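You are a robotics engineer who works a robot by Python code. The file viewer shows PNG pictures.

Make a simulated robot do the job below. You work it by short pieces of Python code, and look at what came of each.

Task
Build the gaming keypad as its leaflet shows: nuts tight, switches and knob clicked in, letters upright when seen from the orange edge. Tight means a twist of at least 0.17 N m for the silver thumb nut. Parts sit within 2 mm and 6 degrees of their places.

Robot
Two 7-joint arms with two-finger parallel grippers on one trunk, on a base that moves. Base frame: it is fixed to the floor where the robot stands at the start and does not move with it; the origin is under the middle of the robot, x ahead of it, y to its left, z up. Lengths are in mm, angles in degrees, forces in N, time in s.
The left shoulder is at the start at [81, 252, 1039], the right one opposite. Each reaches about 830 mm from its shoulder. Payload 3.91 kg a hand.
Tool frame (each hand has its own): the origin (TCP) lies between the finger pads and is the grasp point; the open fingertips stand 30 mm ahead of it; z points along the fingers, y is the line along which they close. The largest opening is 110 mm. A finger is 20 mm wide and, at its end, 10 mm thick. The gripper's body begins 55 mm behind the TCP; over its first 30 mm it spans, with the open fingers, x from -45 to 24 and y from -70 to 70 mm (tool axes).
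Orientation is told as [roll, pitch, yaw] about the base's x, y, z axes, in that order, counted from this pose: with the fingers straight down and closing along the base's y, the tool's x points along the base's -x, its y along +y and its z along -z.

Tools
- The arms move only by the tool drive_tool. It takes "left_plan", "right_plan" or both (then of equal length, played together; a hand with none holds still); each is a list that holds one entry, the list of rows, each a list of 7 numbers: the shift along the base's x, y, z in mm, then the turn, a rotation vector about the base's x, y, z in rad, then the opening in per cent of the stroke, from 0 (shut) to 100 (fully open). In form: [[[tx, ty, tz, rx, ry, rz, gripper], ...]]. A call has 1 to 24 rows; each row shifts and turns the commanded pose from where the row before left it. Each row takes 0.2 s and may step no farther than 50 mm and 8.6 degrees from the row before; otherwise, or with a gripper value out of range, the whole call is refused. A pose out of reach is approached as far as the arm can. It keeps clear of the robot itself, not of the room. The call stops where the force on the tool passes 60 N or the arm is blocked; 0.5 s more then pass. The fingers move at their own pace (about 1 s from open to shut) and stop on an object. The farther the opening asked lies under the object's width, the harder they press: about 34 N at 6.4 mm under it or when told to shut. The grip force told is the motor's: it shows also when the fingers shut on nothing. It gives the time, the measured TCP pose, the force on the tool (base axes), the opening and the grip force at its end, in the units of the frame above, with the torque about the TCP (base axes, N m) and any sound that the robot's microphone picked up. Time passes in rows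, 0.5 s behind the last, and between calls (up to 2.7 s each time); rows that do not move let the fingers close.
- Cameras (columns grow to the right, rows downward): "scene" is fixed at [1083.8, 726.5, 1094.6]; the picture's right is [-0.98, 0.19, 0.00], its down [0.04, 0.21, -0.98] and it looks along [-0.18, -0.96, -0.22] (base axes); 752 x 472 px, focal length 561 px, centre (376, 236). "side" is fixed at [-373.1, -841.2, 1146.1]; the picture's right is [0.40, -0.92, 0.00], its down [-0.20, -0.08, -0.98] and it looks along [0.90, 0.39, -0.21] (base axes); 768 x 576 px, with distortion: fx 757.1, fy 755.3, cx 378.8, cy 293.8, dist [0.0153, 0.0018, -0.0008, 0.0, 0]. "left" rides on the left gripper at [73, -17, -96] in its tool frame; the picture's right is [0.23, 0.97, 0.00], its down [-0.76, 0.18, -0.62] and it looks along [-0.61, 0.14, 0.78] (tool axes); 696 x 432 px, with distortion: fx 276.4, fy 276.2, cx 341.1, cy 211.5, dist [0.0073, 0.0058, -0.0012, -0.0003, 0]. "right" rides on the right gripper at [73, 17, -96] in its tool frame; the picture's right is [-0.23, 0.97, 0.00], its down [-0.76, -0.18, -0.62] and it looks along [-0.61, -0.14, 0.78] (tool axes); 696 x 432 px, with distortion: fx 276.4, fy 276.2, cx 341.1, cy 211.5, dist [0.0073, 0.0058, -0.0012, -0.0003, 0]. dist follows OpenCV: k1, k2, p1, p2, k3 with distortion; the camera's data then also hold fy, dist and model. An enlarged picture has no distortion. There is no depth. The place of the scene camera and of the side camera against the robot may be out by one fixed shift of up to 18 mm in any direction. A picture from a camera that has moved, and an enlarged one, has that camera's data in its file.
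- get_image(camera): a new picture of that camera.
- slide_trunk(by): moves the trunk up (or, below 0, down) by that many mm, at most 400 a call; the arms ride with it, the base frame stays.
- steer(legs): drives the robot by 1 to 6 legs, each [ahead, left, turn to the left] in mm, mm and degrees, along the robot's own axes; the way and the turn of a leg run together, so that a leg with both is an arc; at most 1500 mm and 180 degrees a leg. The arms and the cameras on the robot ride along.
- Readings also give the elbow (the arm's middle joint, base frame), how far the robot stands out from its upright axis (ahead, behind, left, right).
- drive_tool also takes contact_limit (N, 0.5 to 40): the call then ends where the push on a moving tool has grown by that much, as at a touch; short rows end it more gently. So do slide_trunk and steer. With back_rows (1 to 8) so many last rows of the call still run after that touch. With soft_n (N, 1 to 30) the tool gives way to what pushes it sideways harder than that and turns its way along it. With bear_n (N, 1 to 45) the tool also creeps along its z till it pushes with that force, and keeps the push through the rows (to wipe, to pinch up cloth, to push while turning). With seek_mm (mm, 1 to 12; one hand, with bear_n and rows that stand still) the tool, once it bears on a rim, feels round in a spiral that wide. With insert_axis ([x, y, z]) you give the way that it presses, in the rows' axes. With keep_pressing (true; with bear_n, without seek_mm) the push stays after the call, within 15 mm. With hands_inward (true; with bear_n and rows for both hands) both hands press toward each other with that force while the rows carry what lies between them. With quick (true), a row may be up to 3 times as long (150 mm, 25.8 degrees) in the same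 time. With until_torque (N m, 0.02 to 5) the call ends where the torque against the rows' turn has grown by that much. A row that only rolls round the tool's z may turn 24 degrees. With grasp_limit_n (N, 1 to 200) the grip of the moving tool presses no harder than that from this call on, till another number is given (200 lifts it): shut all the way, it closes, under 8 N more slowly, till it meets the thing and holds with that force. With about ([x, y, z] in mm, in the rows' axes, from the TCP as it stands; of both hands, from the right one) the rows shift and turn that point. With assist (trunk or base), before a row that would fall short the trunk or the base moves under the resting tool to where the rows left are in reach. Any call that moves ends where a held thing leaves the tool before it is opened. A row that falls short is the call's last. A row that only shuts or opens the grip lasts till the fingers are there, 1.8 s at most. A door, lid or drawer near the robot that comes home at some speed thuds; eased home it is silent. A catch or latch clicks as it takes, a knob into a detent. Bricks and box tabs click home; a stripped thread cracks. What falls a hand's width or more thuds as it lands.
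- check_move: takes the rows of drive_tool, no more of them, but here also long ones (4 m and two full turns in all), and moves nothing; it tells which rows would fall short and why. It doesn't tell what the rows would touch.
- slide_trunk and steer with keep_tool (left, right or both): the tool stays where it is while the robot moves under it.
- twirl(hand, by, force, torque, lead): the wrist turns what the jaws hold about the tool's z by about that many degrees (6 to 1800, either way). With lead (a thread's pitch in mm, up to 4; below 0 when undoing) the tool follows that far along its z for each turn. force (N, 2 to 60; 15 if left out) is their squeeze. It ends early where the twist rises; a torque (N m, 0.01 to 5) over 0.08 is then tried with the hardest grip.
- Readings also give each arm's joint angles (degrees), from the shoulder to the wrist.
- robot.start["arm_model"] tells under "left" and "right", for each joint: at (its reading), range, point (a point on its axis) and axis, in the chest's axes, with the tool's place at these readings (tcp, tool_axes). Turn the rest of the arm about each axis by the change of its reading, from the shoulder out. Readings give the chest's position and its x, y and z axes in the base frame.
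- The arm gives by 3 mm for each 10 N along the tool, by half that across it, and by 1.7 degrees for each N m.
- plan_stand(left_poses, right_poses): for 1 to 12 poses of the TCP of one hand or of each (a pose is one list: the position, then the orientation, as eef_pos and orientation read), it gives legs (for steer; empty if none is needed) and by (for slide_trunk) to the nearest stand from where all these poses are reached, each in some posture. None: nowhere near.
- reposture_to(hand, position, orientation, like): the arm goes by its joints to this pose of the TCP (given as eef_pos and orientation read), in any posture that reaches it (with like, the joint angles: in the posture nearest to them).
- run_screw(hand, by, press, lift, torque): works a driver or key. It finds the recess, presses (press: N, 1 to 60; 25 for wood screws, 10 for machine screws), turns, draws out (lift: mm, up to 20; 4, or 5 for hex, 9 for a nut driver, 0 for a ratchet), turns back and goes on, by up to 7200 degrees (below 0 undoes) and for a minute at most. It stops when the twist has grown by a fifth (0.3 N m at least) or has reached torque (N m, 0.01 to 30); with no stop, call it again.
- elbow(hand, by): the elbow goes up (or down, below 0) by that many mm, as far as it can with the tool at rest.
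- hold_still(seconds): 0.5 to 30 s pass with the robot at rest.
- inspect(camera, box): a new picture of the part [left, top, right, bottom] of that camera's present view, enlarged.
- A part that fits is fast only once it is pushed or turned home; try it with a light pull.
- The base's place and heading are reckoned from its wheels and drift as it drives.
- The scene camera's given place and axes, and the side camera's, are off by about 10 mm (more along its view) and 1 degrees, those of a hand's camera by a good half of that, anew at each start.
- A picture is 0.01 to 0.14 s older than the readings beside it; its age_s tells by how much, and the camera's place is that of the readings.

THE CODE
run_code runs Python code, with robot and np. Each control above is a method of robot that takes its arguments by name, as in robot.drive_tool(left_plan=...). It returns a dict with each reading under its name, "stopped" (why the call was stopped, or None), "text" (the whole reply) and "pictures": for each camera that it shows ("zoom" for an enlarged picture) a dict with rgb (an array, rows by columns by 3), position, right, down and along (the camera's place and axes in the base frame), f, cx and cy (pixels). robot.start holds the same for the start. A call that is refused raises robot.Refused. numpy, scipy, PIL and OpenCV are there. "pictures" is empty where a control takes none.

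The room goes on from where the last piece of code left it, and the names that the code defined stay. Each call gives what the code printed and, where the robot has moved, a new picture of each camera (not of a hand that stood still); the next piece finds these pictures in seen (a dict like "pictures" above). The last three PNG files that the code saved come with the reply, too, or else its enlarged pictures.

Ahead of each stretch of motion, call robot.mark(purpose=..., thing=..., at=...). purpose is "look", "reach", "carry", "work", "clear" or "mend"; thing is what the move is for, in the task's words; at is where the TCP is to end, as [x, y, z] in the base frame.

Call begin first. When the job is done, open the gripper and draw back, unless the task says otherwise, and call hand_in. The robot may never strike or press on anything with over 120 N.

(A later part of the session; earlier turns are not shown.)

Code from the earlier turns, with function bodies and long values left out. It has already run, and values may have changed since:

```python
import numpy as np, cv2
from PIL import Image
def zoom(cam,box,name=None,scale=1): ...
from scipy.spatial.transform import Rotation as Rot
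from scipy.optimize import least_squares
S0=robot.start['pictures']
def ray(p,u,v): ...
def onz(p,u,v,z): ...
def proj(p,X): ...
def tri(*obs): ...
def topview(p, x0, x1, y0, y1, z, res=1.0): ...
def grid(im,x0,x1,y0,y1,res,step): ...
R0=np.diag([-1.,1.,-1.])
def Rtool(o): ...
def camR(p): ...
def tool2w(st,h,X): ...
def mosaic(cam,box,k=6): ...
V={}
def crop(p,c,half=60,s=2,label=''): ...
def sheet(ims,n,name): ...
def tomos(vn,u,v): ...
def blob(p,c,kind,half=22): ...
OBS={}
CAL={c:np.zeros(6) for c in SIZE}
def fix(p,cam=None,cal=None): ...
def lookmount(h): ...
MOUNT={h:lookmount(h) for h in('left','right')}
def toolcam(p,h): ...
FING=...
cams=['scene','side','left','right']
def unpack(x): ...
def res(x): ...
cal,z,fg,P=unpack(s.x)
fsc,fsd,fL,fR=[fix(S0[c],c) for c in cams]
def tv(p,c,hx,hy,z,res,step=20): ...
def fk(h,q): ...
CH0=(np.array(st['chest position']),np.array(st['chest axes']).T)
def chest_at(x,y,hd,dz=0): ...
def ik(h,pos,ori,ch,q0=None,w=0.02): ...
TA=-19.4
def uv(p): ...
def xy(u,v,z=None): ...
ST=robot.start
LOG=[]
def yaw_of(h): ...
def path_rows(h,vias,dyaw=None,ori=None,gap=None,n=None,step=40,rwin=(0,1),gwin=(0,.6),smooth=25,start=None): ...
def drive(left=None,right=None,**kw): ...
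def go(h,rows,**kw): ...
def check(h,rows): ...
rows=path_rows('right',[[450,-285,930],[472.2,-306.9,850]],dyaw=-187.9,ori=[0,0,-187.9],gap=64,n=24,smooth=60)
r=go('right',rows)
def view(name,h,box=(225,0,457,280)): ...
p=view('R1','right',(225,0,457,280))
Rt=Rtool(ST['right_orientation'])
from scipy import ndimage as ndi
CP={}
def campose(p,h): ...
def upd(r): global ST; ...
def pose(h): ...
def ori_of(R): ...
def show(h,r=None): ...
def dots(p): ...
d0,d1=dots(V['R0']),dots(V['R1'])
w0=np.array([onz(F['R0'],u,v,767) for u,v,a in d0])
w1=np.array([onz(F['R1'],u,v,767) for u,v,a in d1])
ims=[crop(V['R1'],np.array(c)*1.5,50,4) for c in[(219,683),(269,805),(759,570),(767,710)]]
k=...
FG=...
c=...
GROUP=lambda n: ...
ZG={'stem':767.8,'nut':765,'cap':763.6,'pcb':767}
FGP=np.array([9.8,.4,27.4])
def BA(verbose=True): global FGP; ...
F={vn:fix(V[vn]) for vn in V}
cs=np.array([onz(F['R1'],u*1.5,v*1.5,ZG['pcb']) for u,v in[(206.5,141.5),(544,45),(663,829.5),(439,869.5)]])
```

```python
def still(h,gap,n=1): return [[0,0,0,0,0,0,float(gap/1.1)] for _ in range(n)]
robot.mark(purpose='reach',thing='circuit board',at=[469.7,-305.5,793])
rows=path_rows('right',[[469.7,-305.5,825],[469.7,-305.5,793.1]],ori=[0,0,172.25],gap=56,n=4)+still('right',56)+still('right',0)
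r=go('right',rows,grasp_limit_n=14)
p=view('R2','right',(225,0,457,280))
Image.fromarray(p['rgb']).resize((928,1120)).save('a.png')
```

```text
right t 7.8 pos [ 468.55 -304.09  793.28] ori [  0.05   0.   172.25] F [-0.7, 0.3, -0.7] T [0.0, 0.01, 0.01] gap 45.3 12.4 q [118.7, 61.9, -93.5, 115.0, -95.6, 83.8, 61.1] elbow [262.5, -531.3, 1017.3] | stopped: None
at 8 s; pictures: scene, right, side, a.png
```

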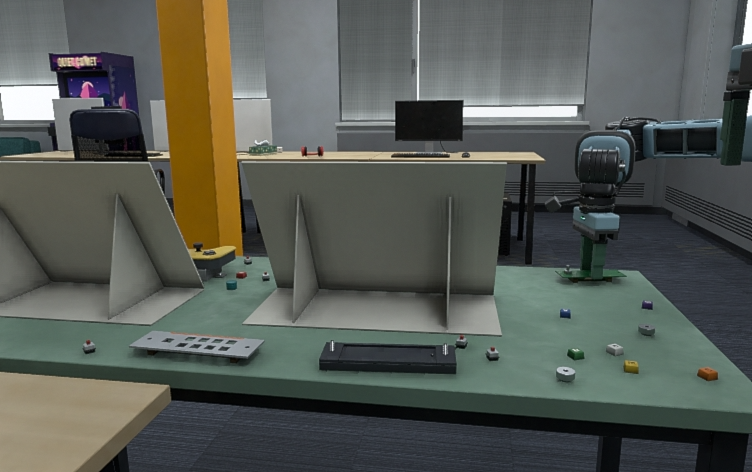

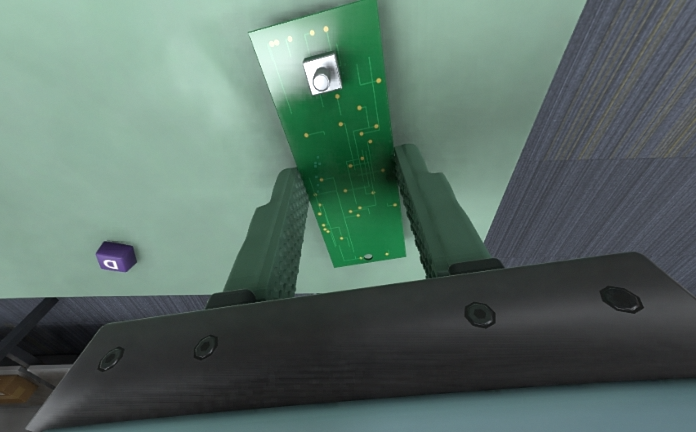

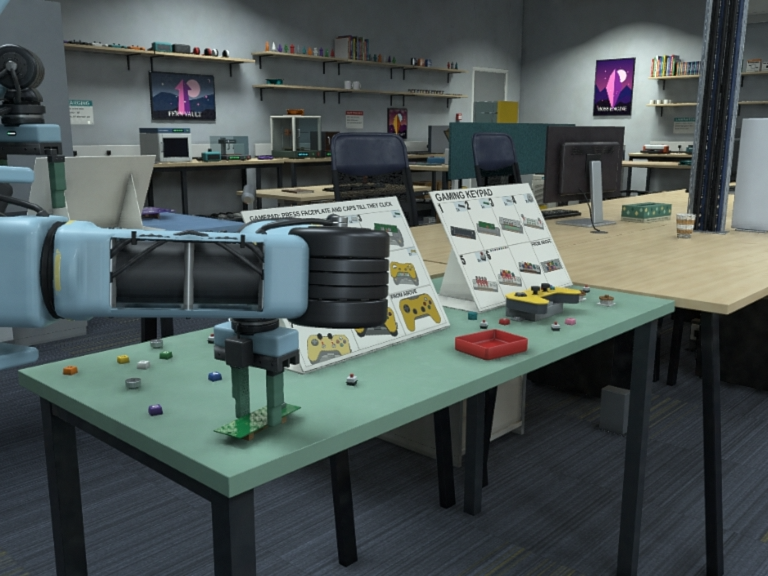

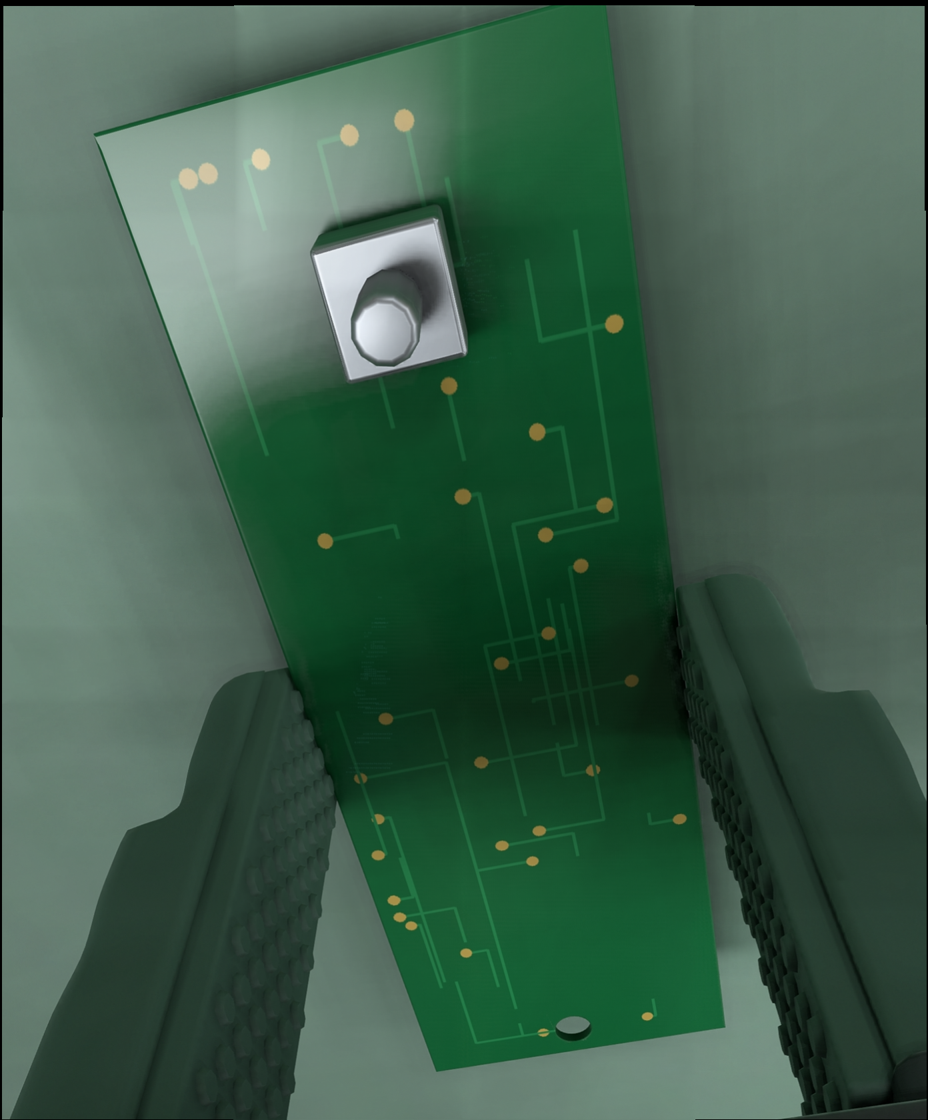

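```python
V['R2b']=mosaic('right',[58,220,174,292]);f2=fix(V['R2b']);c=proj(f2,P['D'])[0]
for _ in range(4): c=blob(V['R2b'],c,'white',60)
print(onz(f2,*c,ZG['cap']),P['D'],ST['right_eef_pos'],ST['chest position'])
f2=fix(V['R2']);d2=dots(V['R2']);w2=np.array([onz(f2,u,v,ZG['pcb']) for u,v,a in d2])
PD=np.array([P[n] for n in P if n[0]=='p'])
for w in PD[::3]:
    j=np.argmin(np.linalg.norm(w2-w,axis=1));print(w,w2[j]-w)
for c,b in (('scene',[560,235,640,290]),('side',[205,385,315,450])): zoom(c,b,c+'.png',1.2)
```

```text
[ 458.05 -134.52  762.81] [ 457.91 -136.42  762.81] [469.3, -305.0, 791.4] [63.9, -1.3, 1048.6]
[ 505.59 -330.67  767.81] [0.44 0.92 0.  ]
[ 488.42 -324.75  767.81] [0.26 1.   0.  ]
[ 482.64 -320.33  767.81] [0.23 1.04 0.  ]
[ 466.42 -321.83  767.81] [9.72 8.54 0.  ]
[ 444.1  -322.32  767.81] [-0.06  1.08  0.  ]
[ 452.58 -282.72  767.81] [-0.08  1.44  0.  ]
[ 409.1  -308.78  767.81] [-0.3   1.23  0.  ]
at 8 s; pictures: scene.png, side.png
```

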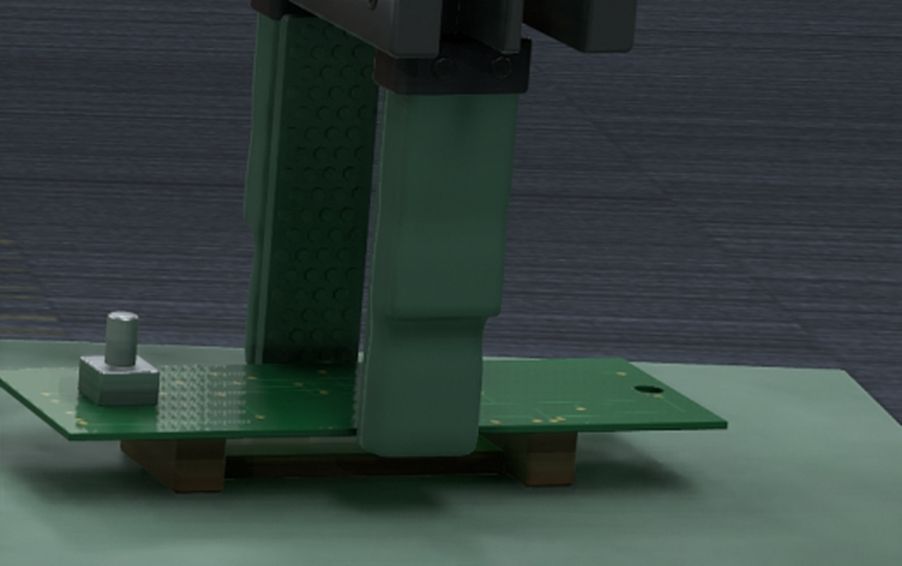

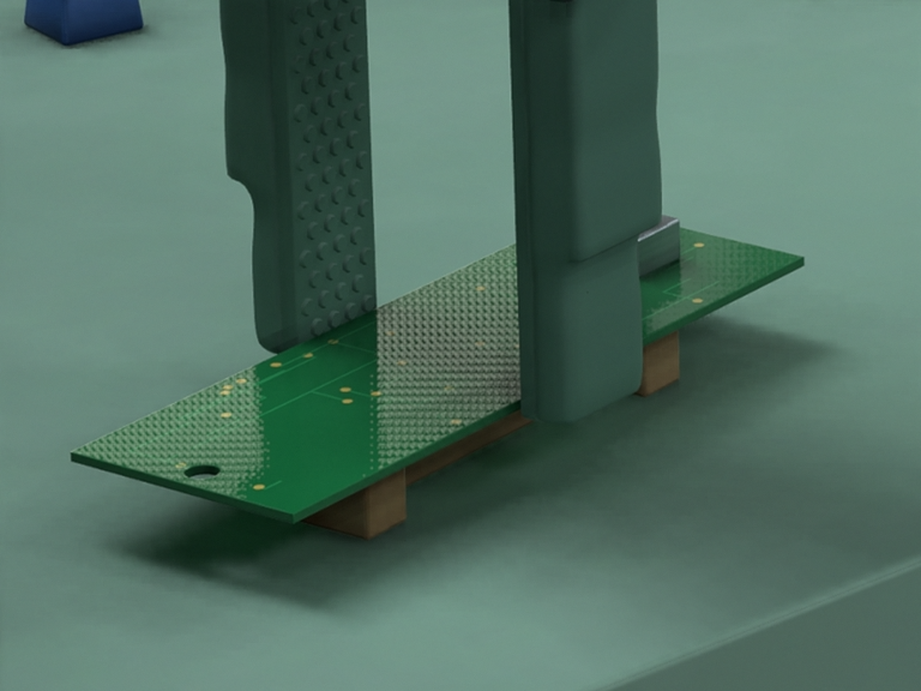

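```python
def Rz(a): return Rot.from_euler('z',a,degrees=True).as_matrix()
def leg_between(a,b):
    th=np.radians(b[2]-a[2]);d=Rz(-a[2])[:2,:2]@(np.array(b[:2])-a[:2])
    if abs(th)>1e-4:
        M=np.array([[np.sin(th),-(1-np.cos(th))],[1-np.cos(th),np.sin(th)]])/th;d=np.linalg.solve(M,d)
    return [float(d[0]),float(d[1]),float(np.degrees(th))]
def stand(u,v,h): return np.r_[xy(u,v),TA+h]
def along_leg(a,leg,n=8):
    out=[]
    for t in np.linspace(0,1,n+1)[1:]:
        th=np.radians(leg[2]*t);d=np.array(leg[:2])*t
        if abs(th)>1e-4: d=np.array([[np.sin(th),-(1-np.cos(th))],[1-np.cos(th),np.sin(th)]])/th@d
        out.append(np.r_[a[:2]+Rz(a[2])[:2,:2]@d,a[2]+leg[2]*t])
    return out
way=[np.array(ST['robot x, y, heading']),stand(-490,-10,0),stand(0,-490,-90),stand(370,-345,-90)]
legs=[leg_between(a,b) for a,b in zip(way,way[1:])];print(np.array(legs))
for a,l in zip(way,legs): print([tuple(uv(p[:2]).round()) for p in along_leg(a,l,4)])
rr=path_rows('right',[[468.6,-304.5,850],[440,-200,890],[400,100,890]],dyaw=103.6,n=18,rwin=(.15,1),smooth=50)
rl=path_rows('left',[[480,350,980],[398,390,890]],dyaw=87.4,gap=76,n=18,smooth=60)
print(robot.check_move(left_plan=[rl],right_plan=[rr])['text'])
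print(ik('right',[400,100,890],[0,0,-84.1],CH0,ST['right_joint angles'])[::2],ik('left',[398,390,890],[0,0,87.4],CH0)[::2])
```

```text
[[  5.14 393.11 -19.2 ]
 [  7.85 761.84 -90.  ]
 [145.   370.     0.  ]]
[(np.float64(-457.0), np.float64(282.0)), (np.float64(-476.0), np.float64(186.0)), (np.float64(-487.0), np.float64(88.0)), (np.float64(-490.0), np.float64(-10.0))]
[(np.float64(-451.0), np.float64(-195.0)), (np.float64(-344.0), np.float64(-351.0)), (np.float64(-186.0), np.float64(-455.0)), (np.float64(-0.0), np.float64(-490.0))]
[(np.float64(92.0), np.float64(-454.0)), (np.float64(185.0), np.float64(-418.0)), (np.float64(278.0), np.float64(-381.0)), (np.float64(370.0), np.float64(-345.0))]
every row is in reach
(array([127.17,  -2.31, -86.23,  95.16, -86.13,  93.28,   1.79]), array([[  80.76, -181.2 , 1037.83],
       [  80.76, -251.2 , 1037.83],
       [ 180.27, -247.16, 1043.98],
       [ 411.31, -207.91, 1060.35],
       [ 427.86, -106.72, 1067.96],
       [ 400.02,   99.96, 1079.95],
       [ 400.  ,   99.95, 1024.93]])) (array([123.57,  82.03, -81.82, 125.26, -85.28,  96.64, -49.09]), array([[  80.76,  182.8 , 1037.83],
       [  80.76,  252.8 , 1037.83],
       [  94.61,  351.6 , 1037.83],
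       [ 156.34,  578.23, 1042.03],
       [ 247.57,  532.93, 1055.91],
       [ 398.05,  390.08, 1079.96],
       [ 398.06,  390.05, 1024.99]]))
at 8 s; pictures: scene, side
```

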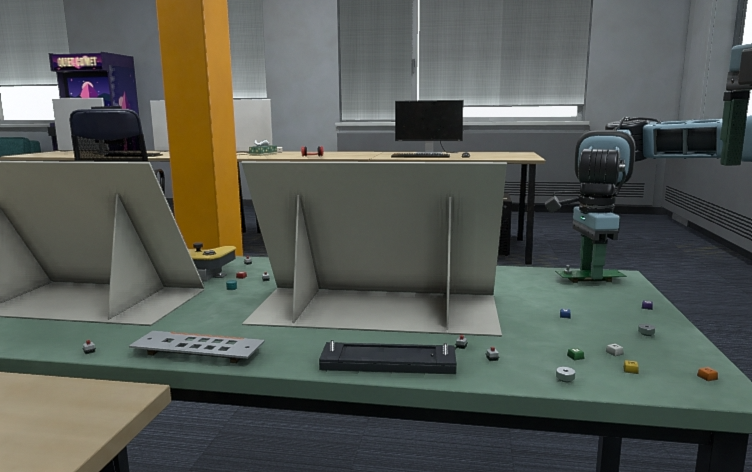

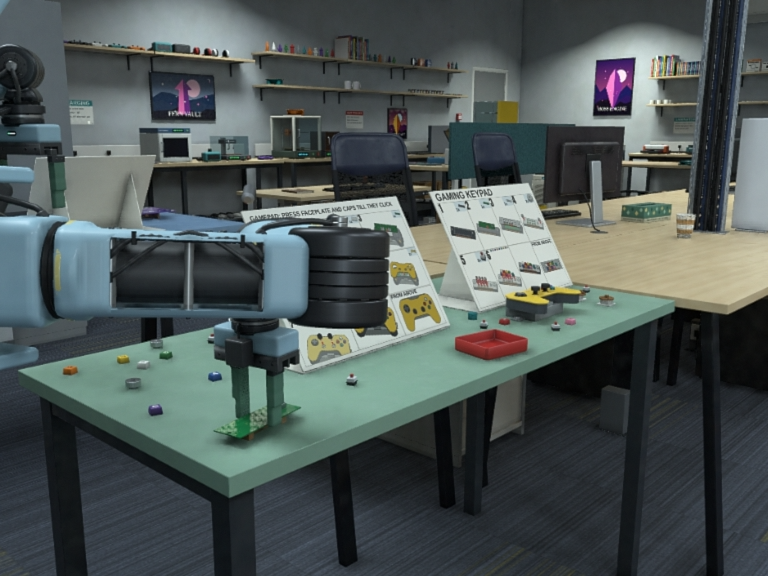

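```python
pR2=fix(robot.get_image(camera='right')['pictures']['right'],'right')
robot.mark(purpose='carry',thing='circuit board',at=[400,100,890])
r=drive(left=rl,right=rr);show('left');show('right');print(ST['stands out'])
pl,pr=fix(r['pictures']['left'],'left'),fix(r['pictures']['right'],'right')
ims=[grid(topview(p,-1500,1500,-1000,2000,0,5.5),-1500,1500,-1000,2000,5.5,500) for p in (pR2,pl,pr)]
Image.fromarray(np.hstack(ims)).save('a.png')
```

```text
left t 11.8 pos [396.21 390.76 886.69] ori [-0.12  0.37 87.39] F [0.4, -0.3, -0.1] T [-0.01, 0.02, -0.01] gap 76.0 0.0 q [135.9, 82.5, -96.0, 125.6, -84.9, 93.9, -49.4] elbow [151.9, 577.1, 1051.3] | stopped: None
right t 11.8 pos [400.5   96.65 888.18] ori [ -0.17  -0.02 -83.96] F [0.4, -0.1, 0.4] T [0.02, 0.0, -0.03] gap 45.3 12.5 q [126.2, -2.1, -86.0, 95.3, -86.9, 93.7, 1.5] elbow [410.3, -210.4, 1058.5] | stopped: None
[476.0, 315.0, 647.0, 309.0]
Traceback (most recent call last):
  File "code23", line 5, in <module>
    pl,pr=fix(r['pictures']['left'],'left'),fix(r['pictures']['right'],'right')
              ~~~~~~~~~~~~~^^^^^^^^
KeyError: 'left'
at 12 s; pictures: scene, right, left, side
```

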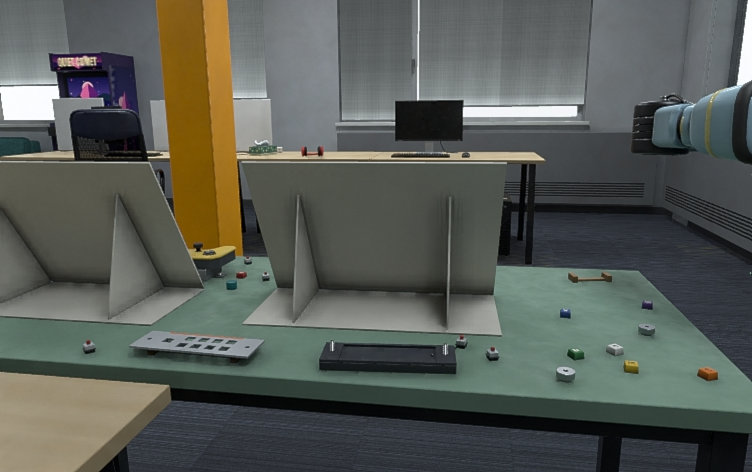

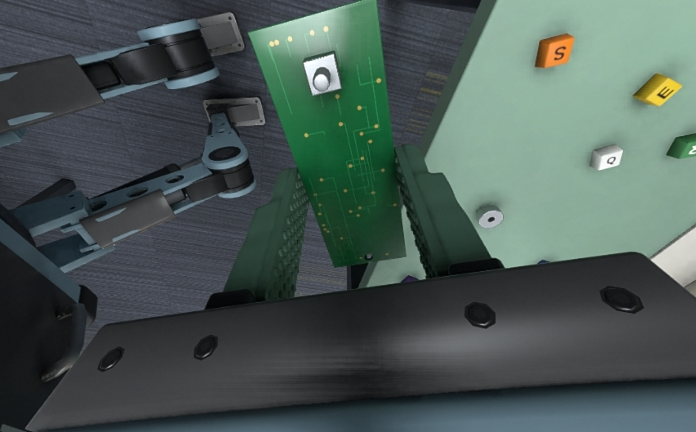

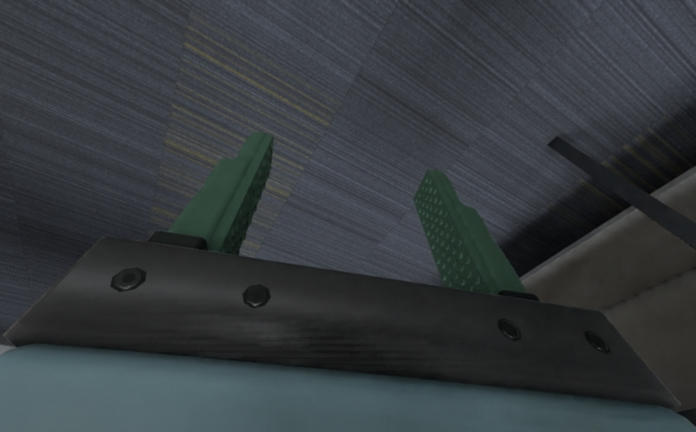

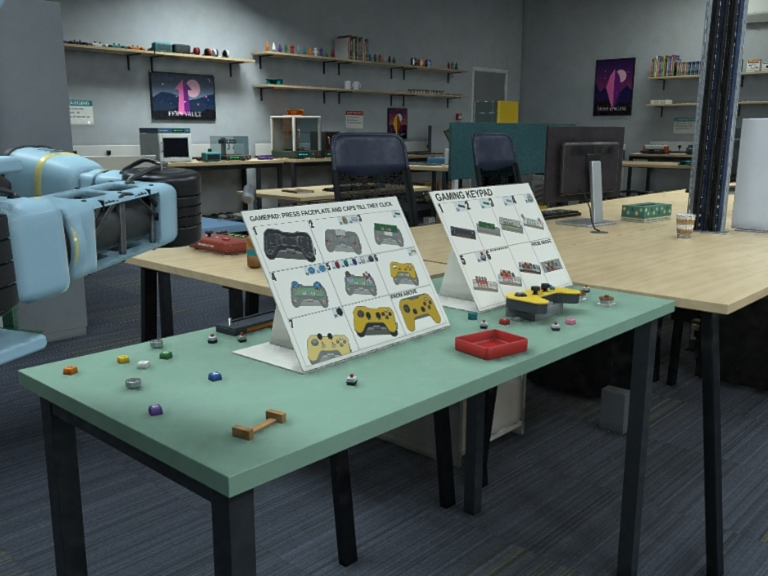

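```python
pl,pr=fix(seen['left'],'left'),fix(seen['right'],'right')
ims=[grid(topview(p,-1500,1500,-1000,2000,0,5.5),-1500,1500,-1000,2000,5.5,500) for p in (pR2,pl,pr)]
Image.fromarray(np.hstack(ims)).save('a.png')
print('feet',onz(pr,244,45,0),onz(pr,264,124,0),'leg',uv(onz(pl,552,143,0)))
print('desk things',[uv(onz(fsd,u,v,755)) for u,v in[(127,258),(222,250),(253,267)]])
zoom('side',[100,190,300,340],'b.png',1.2);
```

```text
feet [93.76 79.92  0.  ] [  83.02 -164.73    0.  ] leg [-1059.12   -47.78     0.  ]
desk things [array([ 715.16, -917.49,  755.  ]), array([1025.88, -840.3 ,  755.  ]), array([ 893.81, -500.61,  755.  ])]
at 12 s; pictures: a.png, b.png
```

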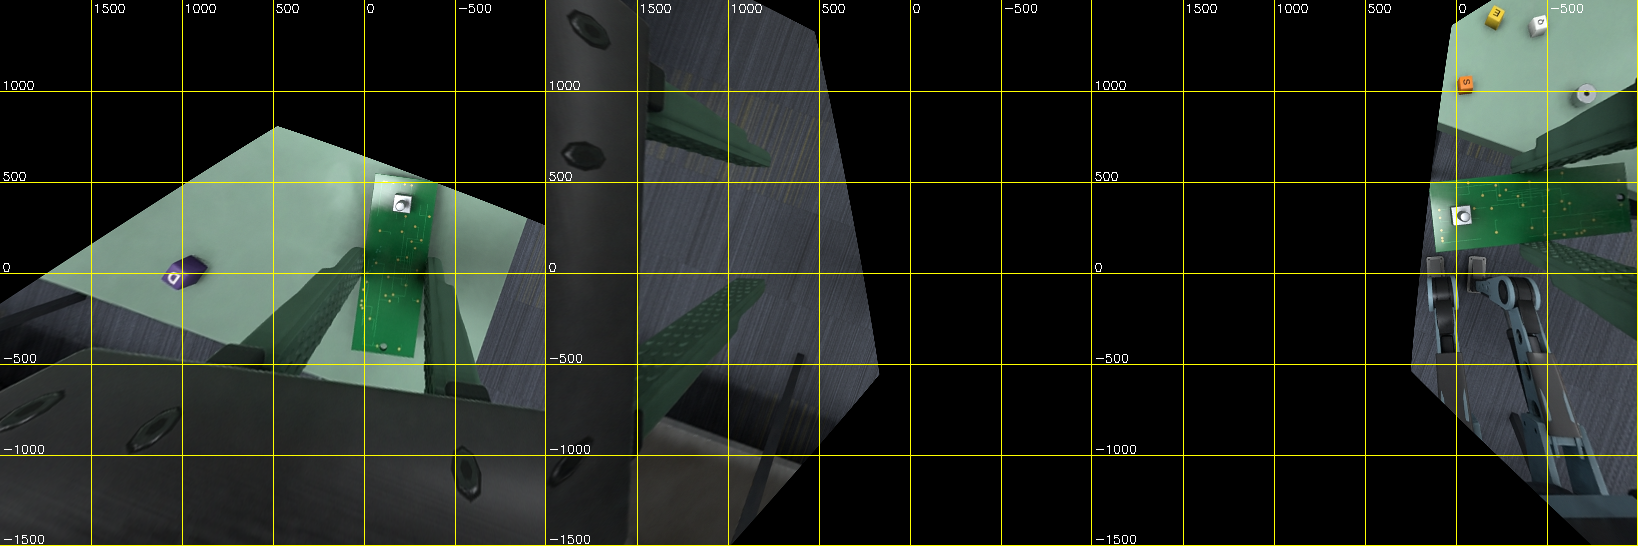

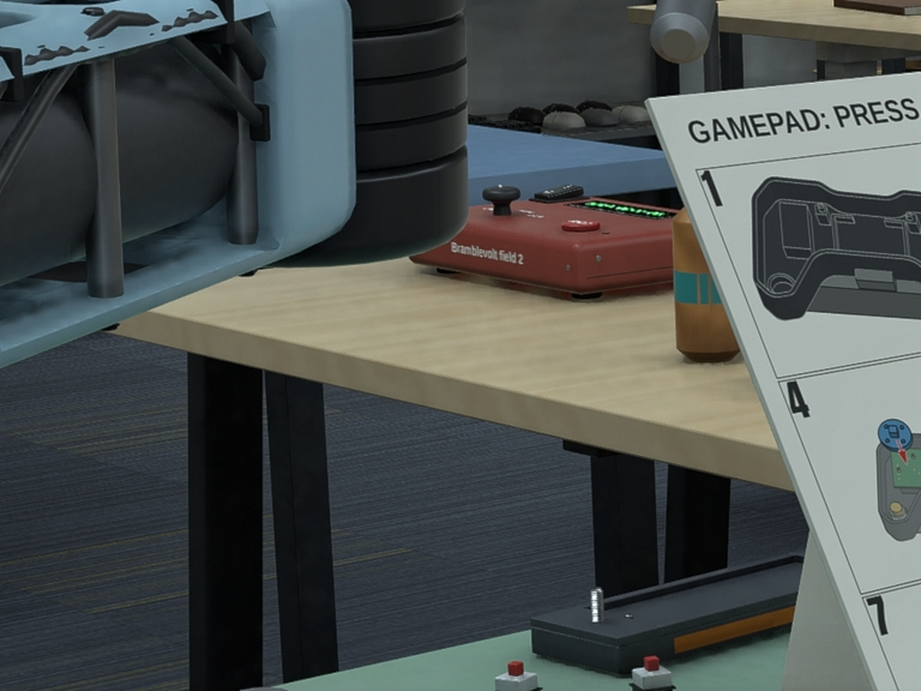

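```python
way=[np.array(ST['robot x, y, heading']),stand(-470,-10,0),stand(0,-470,-90),stand(370,-335,-90)]
legs=[leg_between(a,b) for a,b in zip(way,way[1:])]
robot.mark(purpose='carry',thing='circuit board',at=list(map(float,xy(467,65,890))))
r=upd(robot.steer(legs=legs));print(r['text']);print(way[-1],uv(ST['robot x, y, heading'][:2]))
```

```text
time_s: 25.6
left_eef_pos: [1215.4, -113.1, 888.1]
left_orientation: [-0.1, 0.3, -24.5]
left_force: [0.4, -0.5, 0.4]
left_ft_torque: [-0.01, -0.01, 0.02]
left_finger_gap: 76.0
left_grip_force: 0.0
left_joint angles: [136.0, 82.4, -95.9, 125.5, -84.8, 94.0, -49.4]
left_elbow: [1481.5, 43.3, 1052.0]
right_eef_pos: [943.0, -8.0, 890.1]
right_orientation: [-0.1, 0.0, 164.3]
right_force: [0.0, -0.8, 0.2]
right_ft_torque: [0.03, 0.03, -0.01]
right_finger_gap: 45.3
right_grip_force: 13.0
right_joint angles: [126.2, -2.1, -85.9, 95.4, -86.9, 93.7, 1.8]
right_elbow: [652.5, 96.8, 1058.8]
trunk travel left (down, up): [-302.0, 213.0]
robot x, y, heading: [998.3, 399.9, -111.6]
stands out: [476.0, 315.0, 647.0, 309.0]
chest position: [975.4, 340.8, 1051.1]
chest axes: [[-0.3076, -0.7746, -0.5526], [0.9295, -0.3689, -0.0003], [-0.2036, -0.5137, 0.8334]]
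cut short: leg 2
[ 990.97  405.58 -109.4 ] [ 378.8  -332.08]
at 26 s; pictures: scene, right, left, side
```

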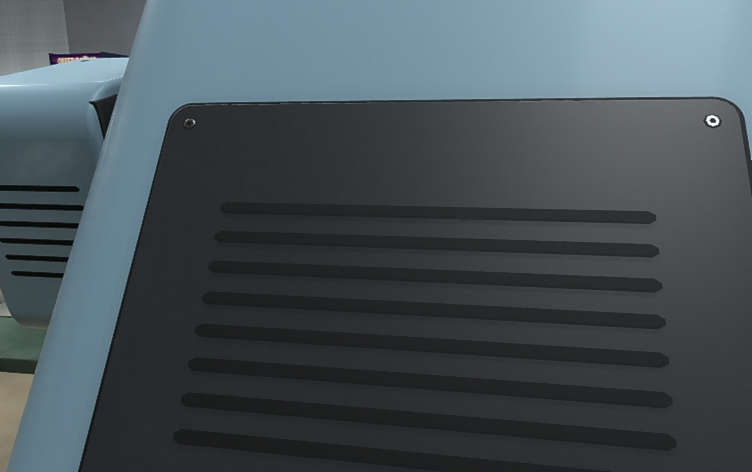

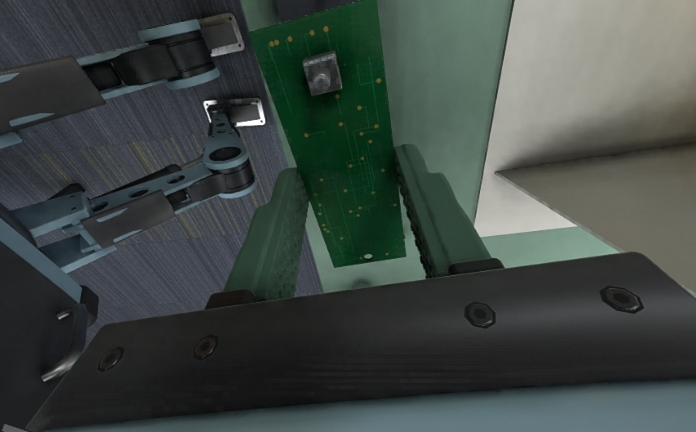

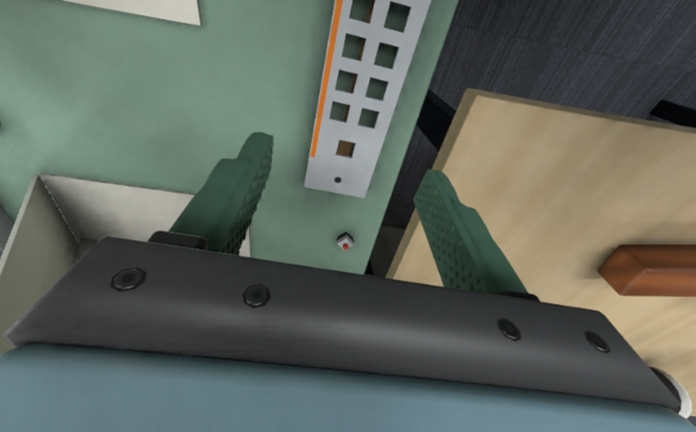

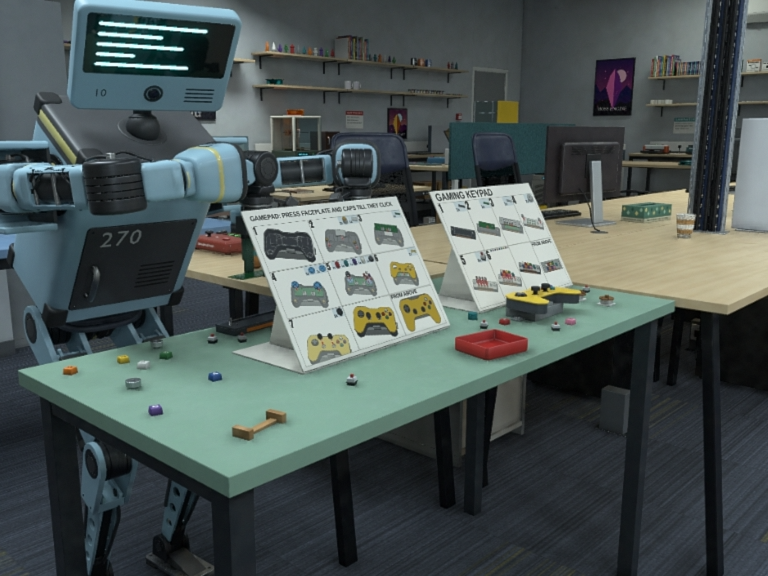

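```python
print(r['stopped'])
view('R3','right',(225,0,573,280));view('L1','left',(170,0,490,270))
V['sd1']=mosaic('side',[190,245,318,341])
Image.fromarray(V['R3']['rgb']).resize((1044,840)).save('a.png')
Image.fromarray(V['L1']['rgb']).resize((1280,1080)).save('b.png')
Image.fromarray(V['sd1']['rgb']).resize((1152,864)).save('c.png')
```

```text
None
at 26 s; pictures: a.png, b.png, c.png
```

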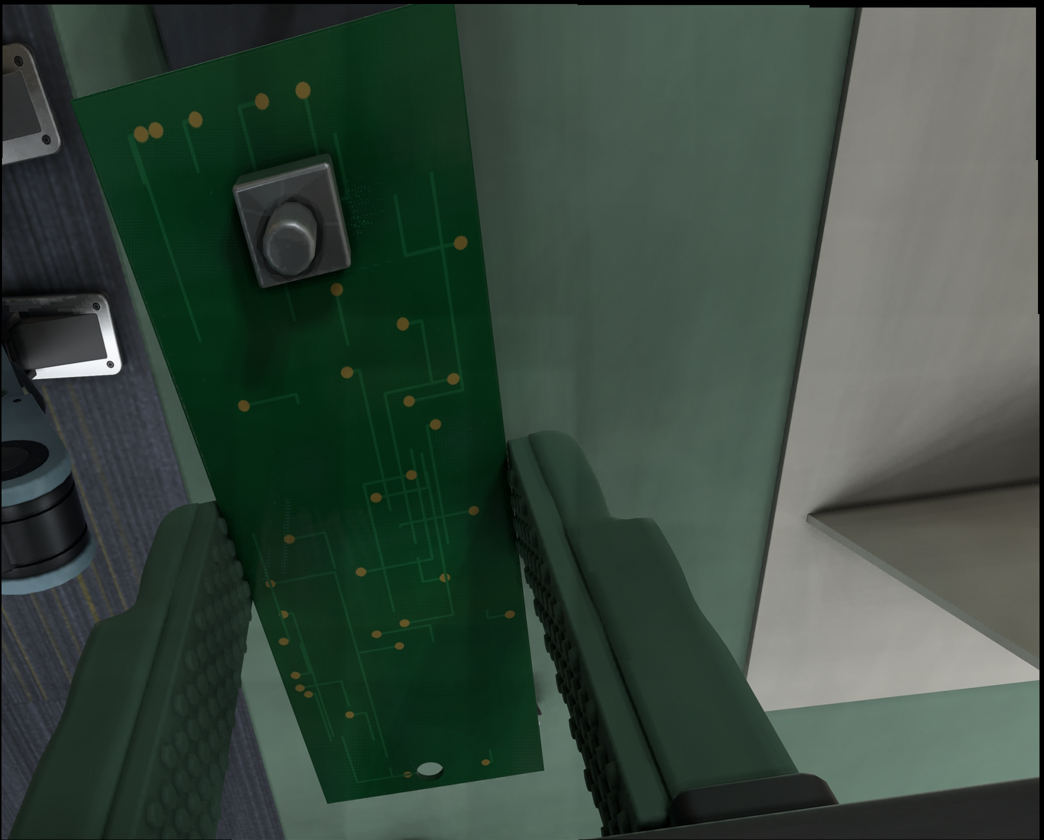

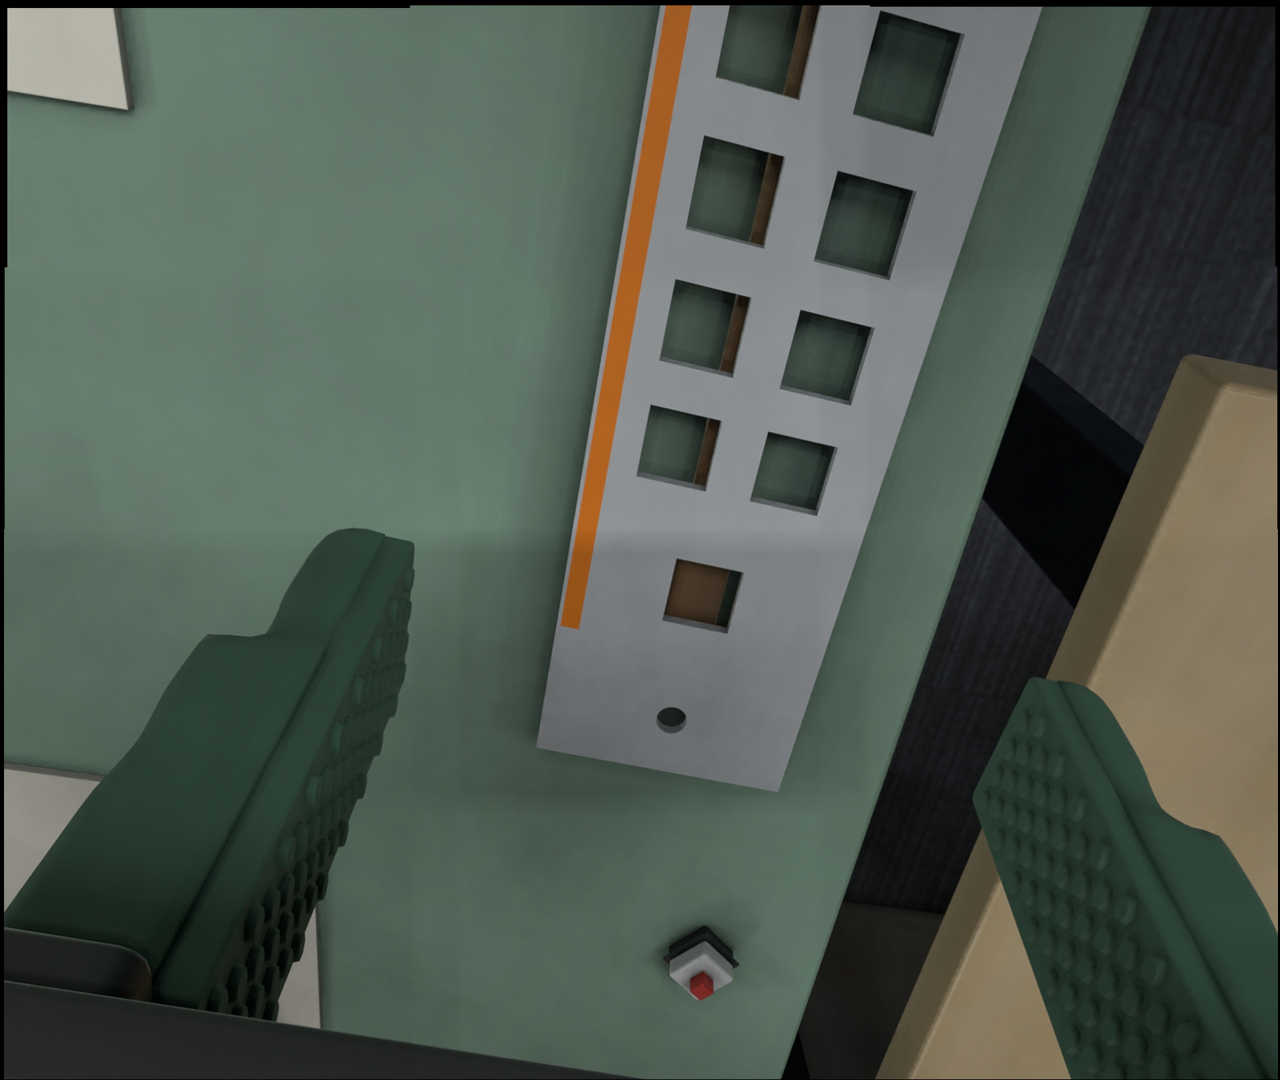

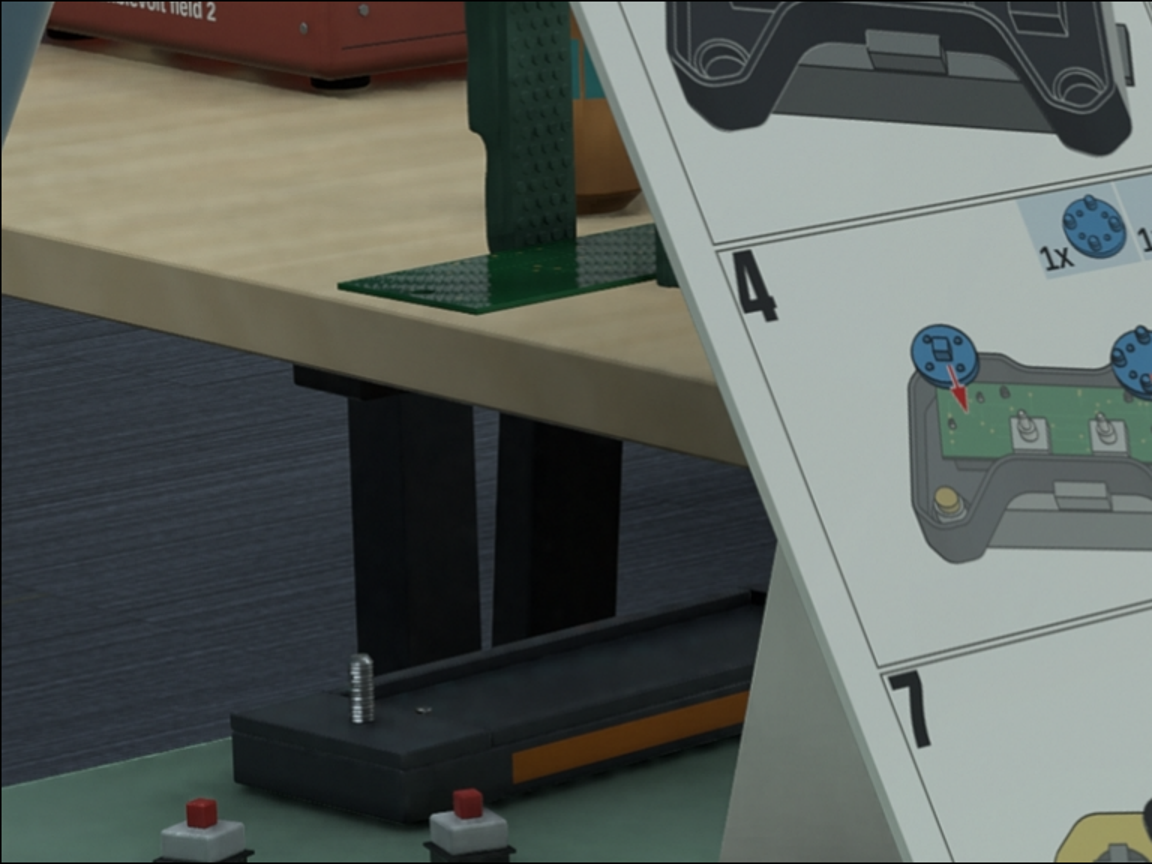

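```python
def T2(x,y,z,yaw,rx=0,ry=0):
    R=Rz(yaw)@Rot.from_rotvec(np.radians([rx,ry,0])).as_matrix();t=np.array([x,y,z],float)
    return lambda X: np.asarray(X,float)@R.T+t
def rect(cx,cy,lx,ly,z=0,sides='0123',trim=0.):
    c=[[cx+lx/2,cy-ly/2,z],[cx+lx/2,cy+ly/2,z],[cx-lx/2,cy+ly/2,z],[cx-lx/2,cy-ly/2,z]] # 0:+x 1:+y 2:-x 3:-y
    out=[]
    for i in sides:
        i=int(i);a,b=np.array(c[i]),np.array(c[(i+1)%4]);d=(b-a)/np.linalg.norm(b-a);out.append([a+trim*d,b-trim*d])
    return out
def circ(cx,cy,r,z=0,n=16,a0=0,a1=360):
    a=np.radians(np.linspace(a0,a1,n+1));p=np.stack([cx+r*np.cos(a),cy+r*np.sin(a),np.full(n+1,z)],1);return [[p[i],p[i+1]] for i in range(n)]
def prep(p,sig=1.0):
    key='_g%g'%sig
    if key not in p: p[key]=cv2.GaussianBlur(np.sqrt(p['rgb'].astype(np.float32)+4)*12,(0,0),sig)
    return p[key]
def fit_edges(views,model,x0,sig,radii=(14,7,4,3),sp=6,thr=1.0,verbose=True):
    """model(x)-> list (per view) of arrays (n,2,3) of 3D segments; views: fixed pictures (or callables of x)"""
    x0=np.array(x0,float);x=x0.copy();sig=np.array(sig,float);free=sig>0
    getv=lambda x:[v(x) if callable(v) else v for v in views]
    G=[prep(v) for v in getv(x)]
    for rad in radii:
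        data=[]
        for p,g,segs in zip(getv(x),G,model(x)):
            segs=np.array(segs);A=proj(p,segs[:,0]);B=proj(p,segs[:,1]);I=[];Tt=[]
            for i,(a,b) in enumerate(zip(A,B)):
                n=max(1,int(np.linalg.norm(b-a)/sp));I+=[i]*n;Tt+=list((np.arange(n)+.5)/n)
            I=np.array(I);Tt=np.array(Tt)[:,None];C=A[I]*(1-Tt)+B[I]*Tt;D=(B-A)[I];D/=np.linalg.norm(D,axis=1)[:,None];N=np.c_[-D[:,1],D[:,0]]
            o=np.arange(-rad-1,rad+1.01,.5);pr=0
            for k in(-2,-1,0,1,2):
                Q=(C+k*D)[:,None]+o[None,:,None]*N[:,None]
                pr=pr+cv2.remap(g,Q[...,0].astype(np.float32),Q[...,1].astype(np.float32),cv2.INTER_LINEAR)/5
            gr=np.linalg.norm(pr[:,2:]-pr[:,:-2],axis=2);oo=o[1:-1]
            j=np.argmax(gr*np.exp(-.5*(oo/(rad*1.0))**2),1);j=np.clip(j,1,len(oo)-2);ar=np.arange(len(j))
            for _ in range(2): j=np.clip(j+(gr[ar,j+1]>gr[ar,j]).astype(int)-(gr[ar,j-1]>gr[ar,j]).astype(int),1,len(oo)-2)
            a_,b_,c_=gr[ar,j-1],gr[ar,j],gr[ar,j+1];den=a_-2*b_+c_
            off=oo[j]+.5*np.clip(.5*(a_-c_)/np.where(den<-1e-6,den,-1e6),-1,1)
            H,W=g.shape[:2];ok=(b_>thr)&(b_>=a_)&(b_>=c_)&(C[:,0]>rad+8)&(C[:,1]>rad+12)&(C[:,0]<W-rad-8)&(C[:,1]<H-rad-8)
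            data.append((I[ok],(C+off[:,None]*N)[ok]))
        def res(z):
            xx=x0.copy();xx[free]=z;r=[]
            for p,segs,(I,E) in zip(getv(xx),model(xx),data):
                segs=np.array(segs);A=proj(p,segs[:,0])[I];B=proj(p,segs[:,1])[I];D=B-A;D/=np.linalg.norm(D,axis=1)[:,None]
                e=(E-A)[:,0]*-D[:,1]+(E-A)[:,1]*D[:,0];c=max(.7,rad/4)
                r.append(np.sign(e)*c*np.sqrt(np.log1p((e/c)**2))/1.5)
            return np.concatenate(r+[(z-x0[free])/sig[free]])
        s=least_squares(res,x[free],x_scale=np.minimum(sig[free],1));x[free]=s.x
    sd_=np.zeros(len(x));sd_[free]=np.sqrt(np.diag(np.linalg.inv(s.jac.T@s.jac)))
    if verbose: print('n',[len(d[0]) for d in data],'med|r|',round(float(np.median(np.abs(s.fun)))*1.5,2),'\n x',x,'\n sd',sd_)
    return x
def overlay(p,segs,name=None,maxw=900,pad=40,col=(255,0,255)):
    segs=np.array(segs);A=proj(p,segs[:,0]);B=proj(p,segs[:,1]);H,W=p['rgb'].shape[:2];al=np.r_[A,B]
    l,t=np.maximum(al.min(0)-pad,0).astype(int);r,b=np.minimum(al.max(0)+pad,[W,H]).astype(int)
    s=maxw/max(r-l,b-t);M=np.array([[s,0,-s*l],[0,s,-s*t]])
    im=cv2.warpAffine((255*(p['rgb']/255.)**.7).astype(np.uint8),M,(int((r-l)*s),int((b-t)*s)),flags=cv2.INTER_CUBIC)
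    for a,b_ in zip(A,B):
        a=(a-[l,t])*s;b_=(b_-[l,t])*s;n=max(1,int(np.linalg.norm(b_-a)/7))
        for k in range(n+1): c=a+(b_-a)*k/n;cv2.circle(im,(int(c[0]*16),int(c[1]*16)),14,col,-1,cv2.LINE_AA,4)
    if name: Image.fromarray(im).save(name)
    return im
F={vn:fix(V[vn]) for vn in V}
Image.fromarray(np.hstack([tv(F['L1'],(1225,-95),110,70,768,0.25),tv(F['sc0'],(1225,-95),110,70,768,0.25),tv(F['sc0'],(955,0),110,70,769,0.25)])).save('a.png')
```

```text
at 26 s; pictures: a.png
```

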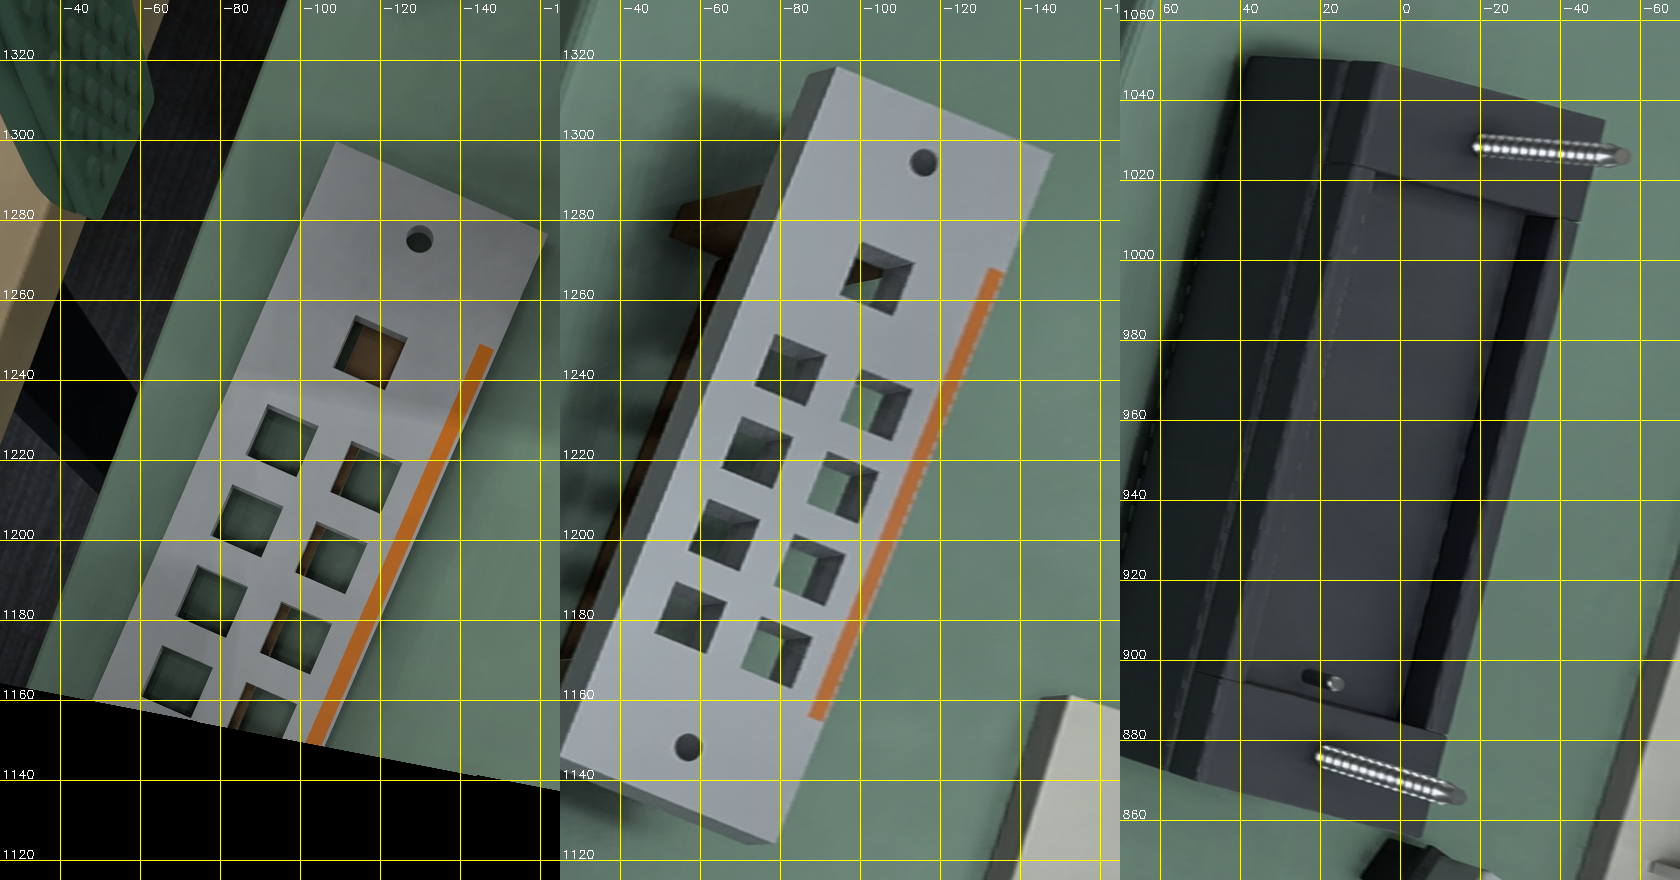

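```python
def plate_segs(s,outer='0123',cols=(0,1,2,3),enc=True,studs=(-1,1),sides='0123'):
    Lp,Wp,c0,px,py,hs,ex,es,sx,sr=s
    g=rect(0,0,Lp,Wp,0,outer,1)
    for i in cols:
        for j in(-1,1): g+=rect(c0+i*px,j*py/2,hs,hs,0,sides,.7)
    if enc: g+=rect(ex,0,es,es,0,sides,.7)
    for j in studs: g+=circ(j*sx,0,sr,0,12)
    return np.array(g)
def m(x):
    return [T2(*x[:4])(plate_segs(x[10:],'013')),T2(*x[4:10])(plate_segs(x[10:],studs=(1,),outer='013'))]
x0=np.r_[1221.2,-86.3,768,-22,1203.2,-97.7,768,-23.5,0,0,186.5,58,-46.7,22,23,14,47.5,14,78.5,3.3]
x=fit_edges([F['sc0'],F['L1']],m,x0,[5,5,3,2,5,5,3,2,.5,.5,3,2,2,1,1,1,2,1,2,1],radii=(12,8,5,3,3))
XPL=x.copy();g=m(x)
sheet([overlay(F['sc0'],g[0],maxw=900),overlay(F['L1'],g[1],maxw=900)],2,'a.png')
def tray_segs(s,outer='0123',pocket='0123'):
    Lp,Wp,pl,pw=s;return np.array(rect(0,0,Lp,Wp,0,outer,1)+rect(0,0,pl,pw,0,pocket,1))
def m2(x):
    T=T2(*x[:4]);Lp,Wp,pl,pw,h=x[4:9]
    a=np.r_[tray_segs(x[4:8],'0123','03'),rect(0,0,Lp,Wp,-h,'1',1),[[[Lp/2,Wp/2,0],[Lp/2,Wp/2,-h]],[[-Lp/2,Wp/2,0],[-Lp/2,Wp/2,-h]]]]
    b=np.array([[[-Lp/2,Wp/2,0],[0,Wp/2,0]],[[-Lp/2,Wp/2,0],[-Lp/2,Wp/2,-h]],[[-Lp/2,Wp/2,-h],[-Lp/2,0,-h]],[[-Lp/2+10,-Wp/2,-h],[0,-Wp/2,-h]],[[-Lp/2,Wp/2,0],[-Lp/2,-Wp/2,0]]])
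    return [T(a),T(b)]
x=fit_edges([F['sc0'],F['sd0']],m2,[952.5,0,769,-14,186.5,58,131,47,17],[5,5,3,2,2,1,3,2,3],radii=(10,6,4,3));XTR=x.copy();g=m2(x)
sheet([overlay(F['sc0'],g[0],maxw=1300),overlay(F['sd0'],g[1],maxw=900)],1,'b.png')
```

```text
n [501, 1075] med|r| 0.16 
 x [1221.08  -84.93  768.6   -21.96 1204.43  -98.63  766.07  -23.6     0.27   -0.05  185.49   58.38  -48.24   22.14   23.19   13.97   47.4    14.33   78.63
    3.52] 
 sd [0.59 3.49 1.44 0.05 0.3  0.06 0.97 0.02 0.14 0.08 0.85 0.26 0.26 0.1  0.11 0.06 0.24 0.1  0.36 0.07]
n [558, 98] med|r| 0.25 
 x [952.69   0.67 769.31 -14.42 185.39  58.39 132.22  46.72  17.57] 
 sd [0.06 0.12 0.06 0.04 0.11 0.11 0.23 0.23 0.05]
at 26 s; pictures: a.png, b.png
```

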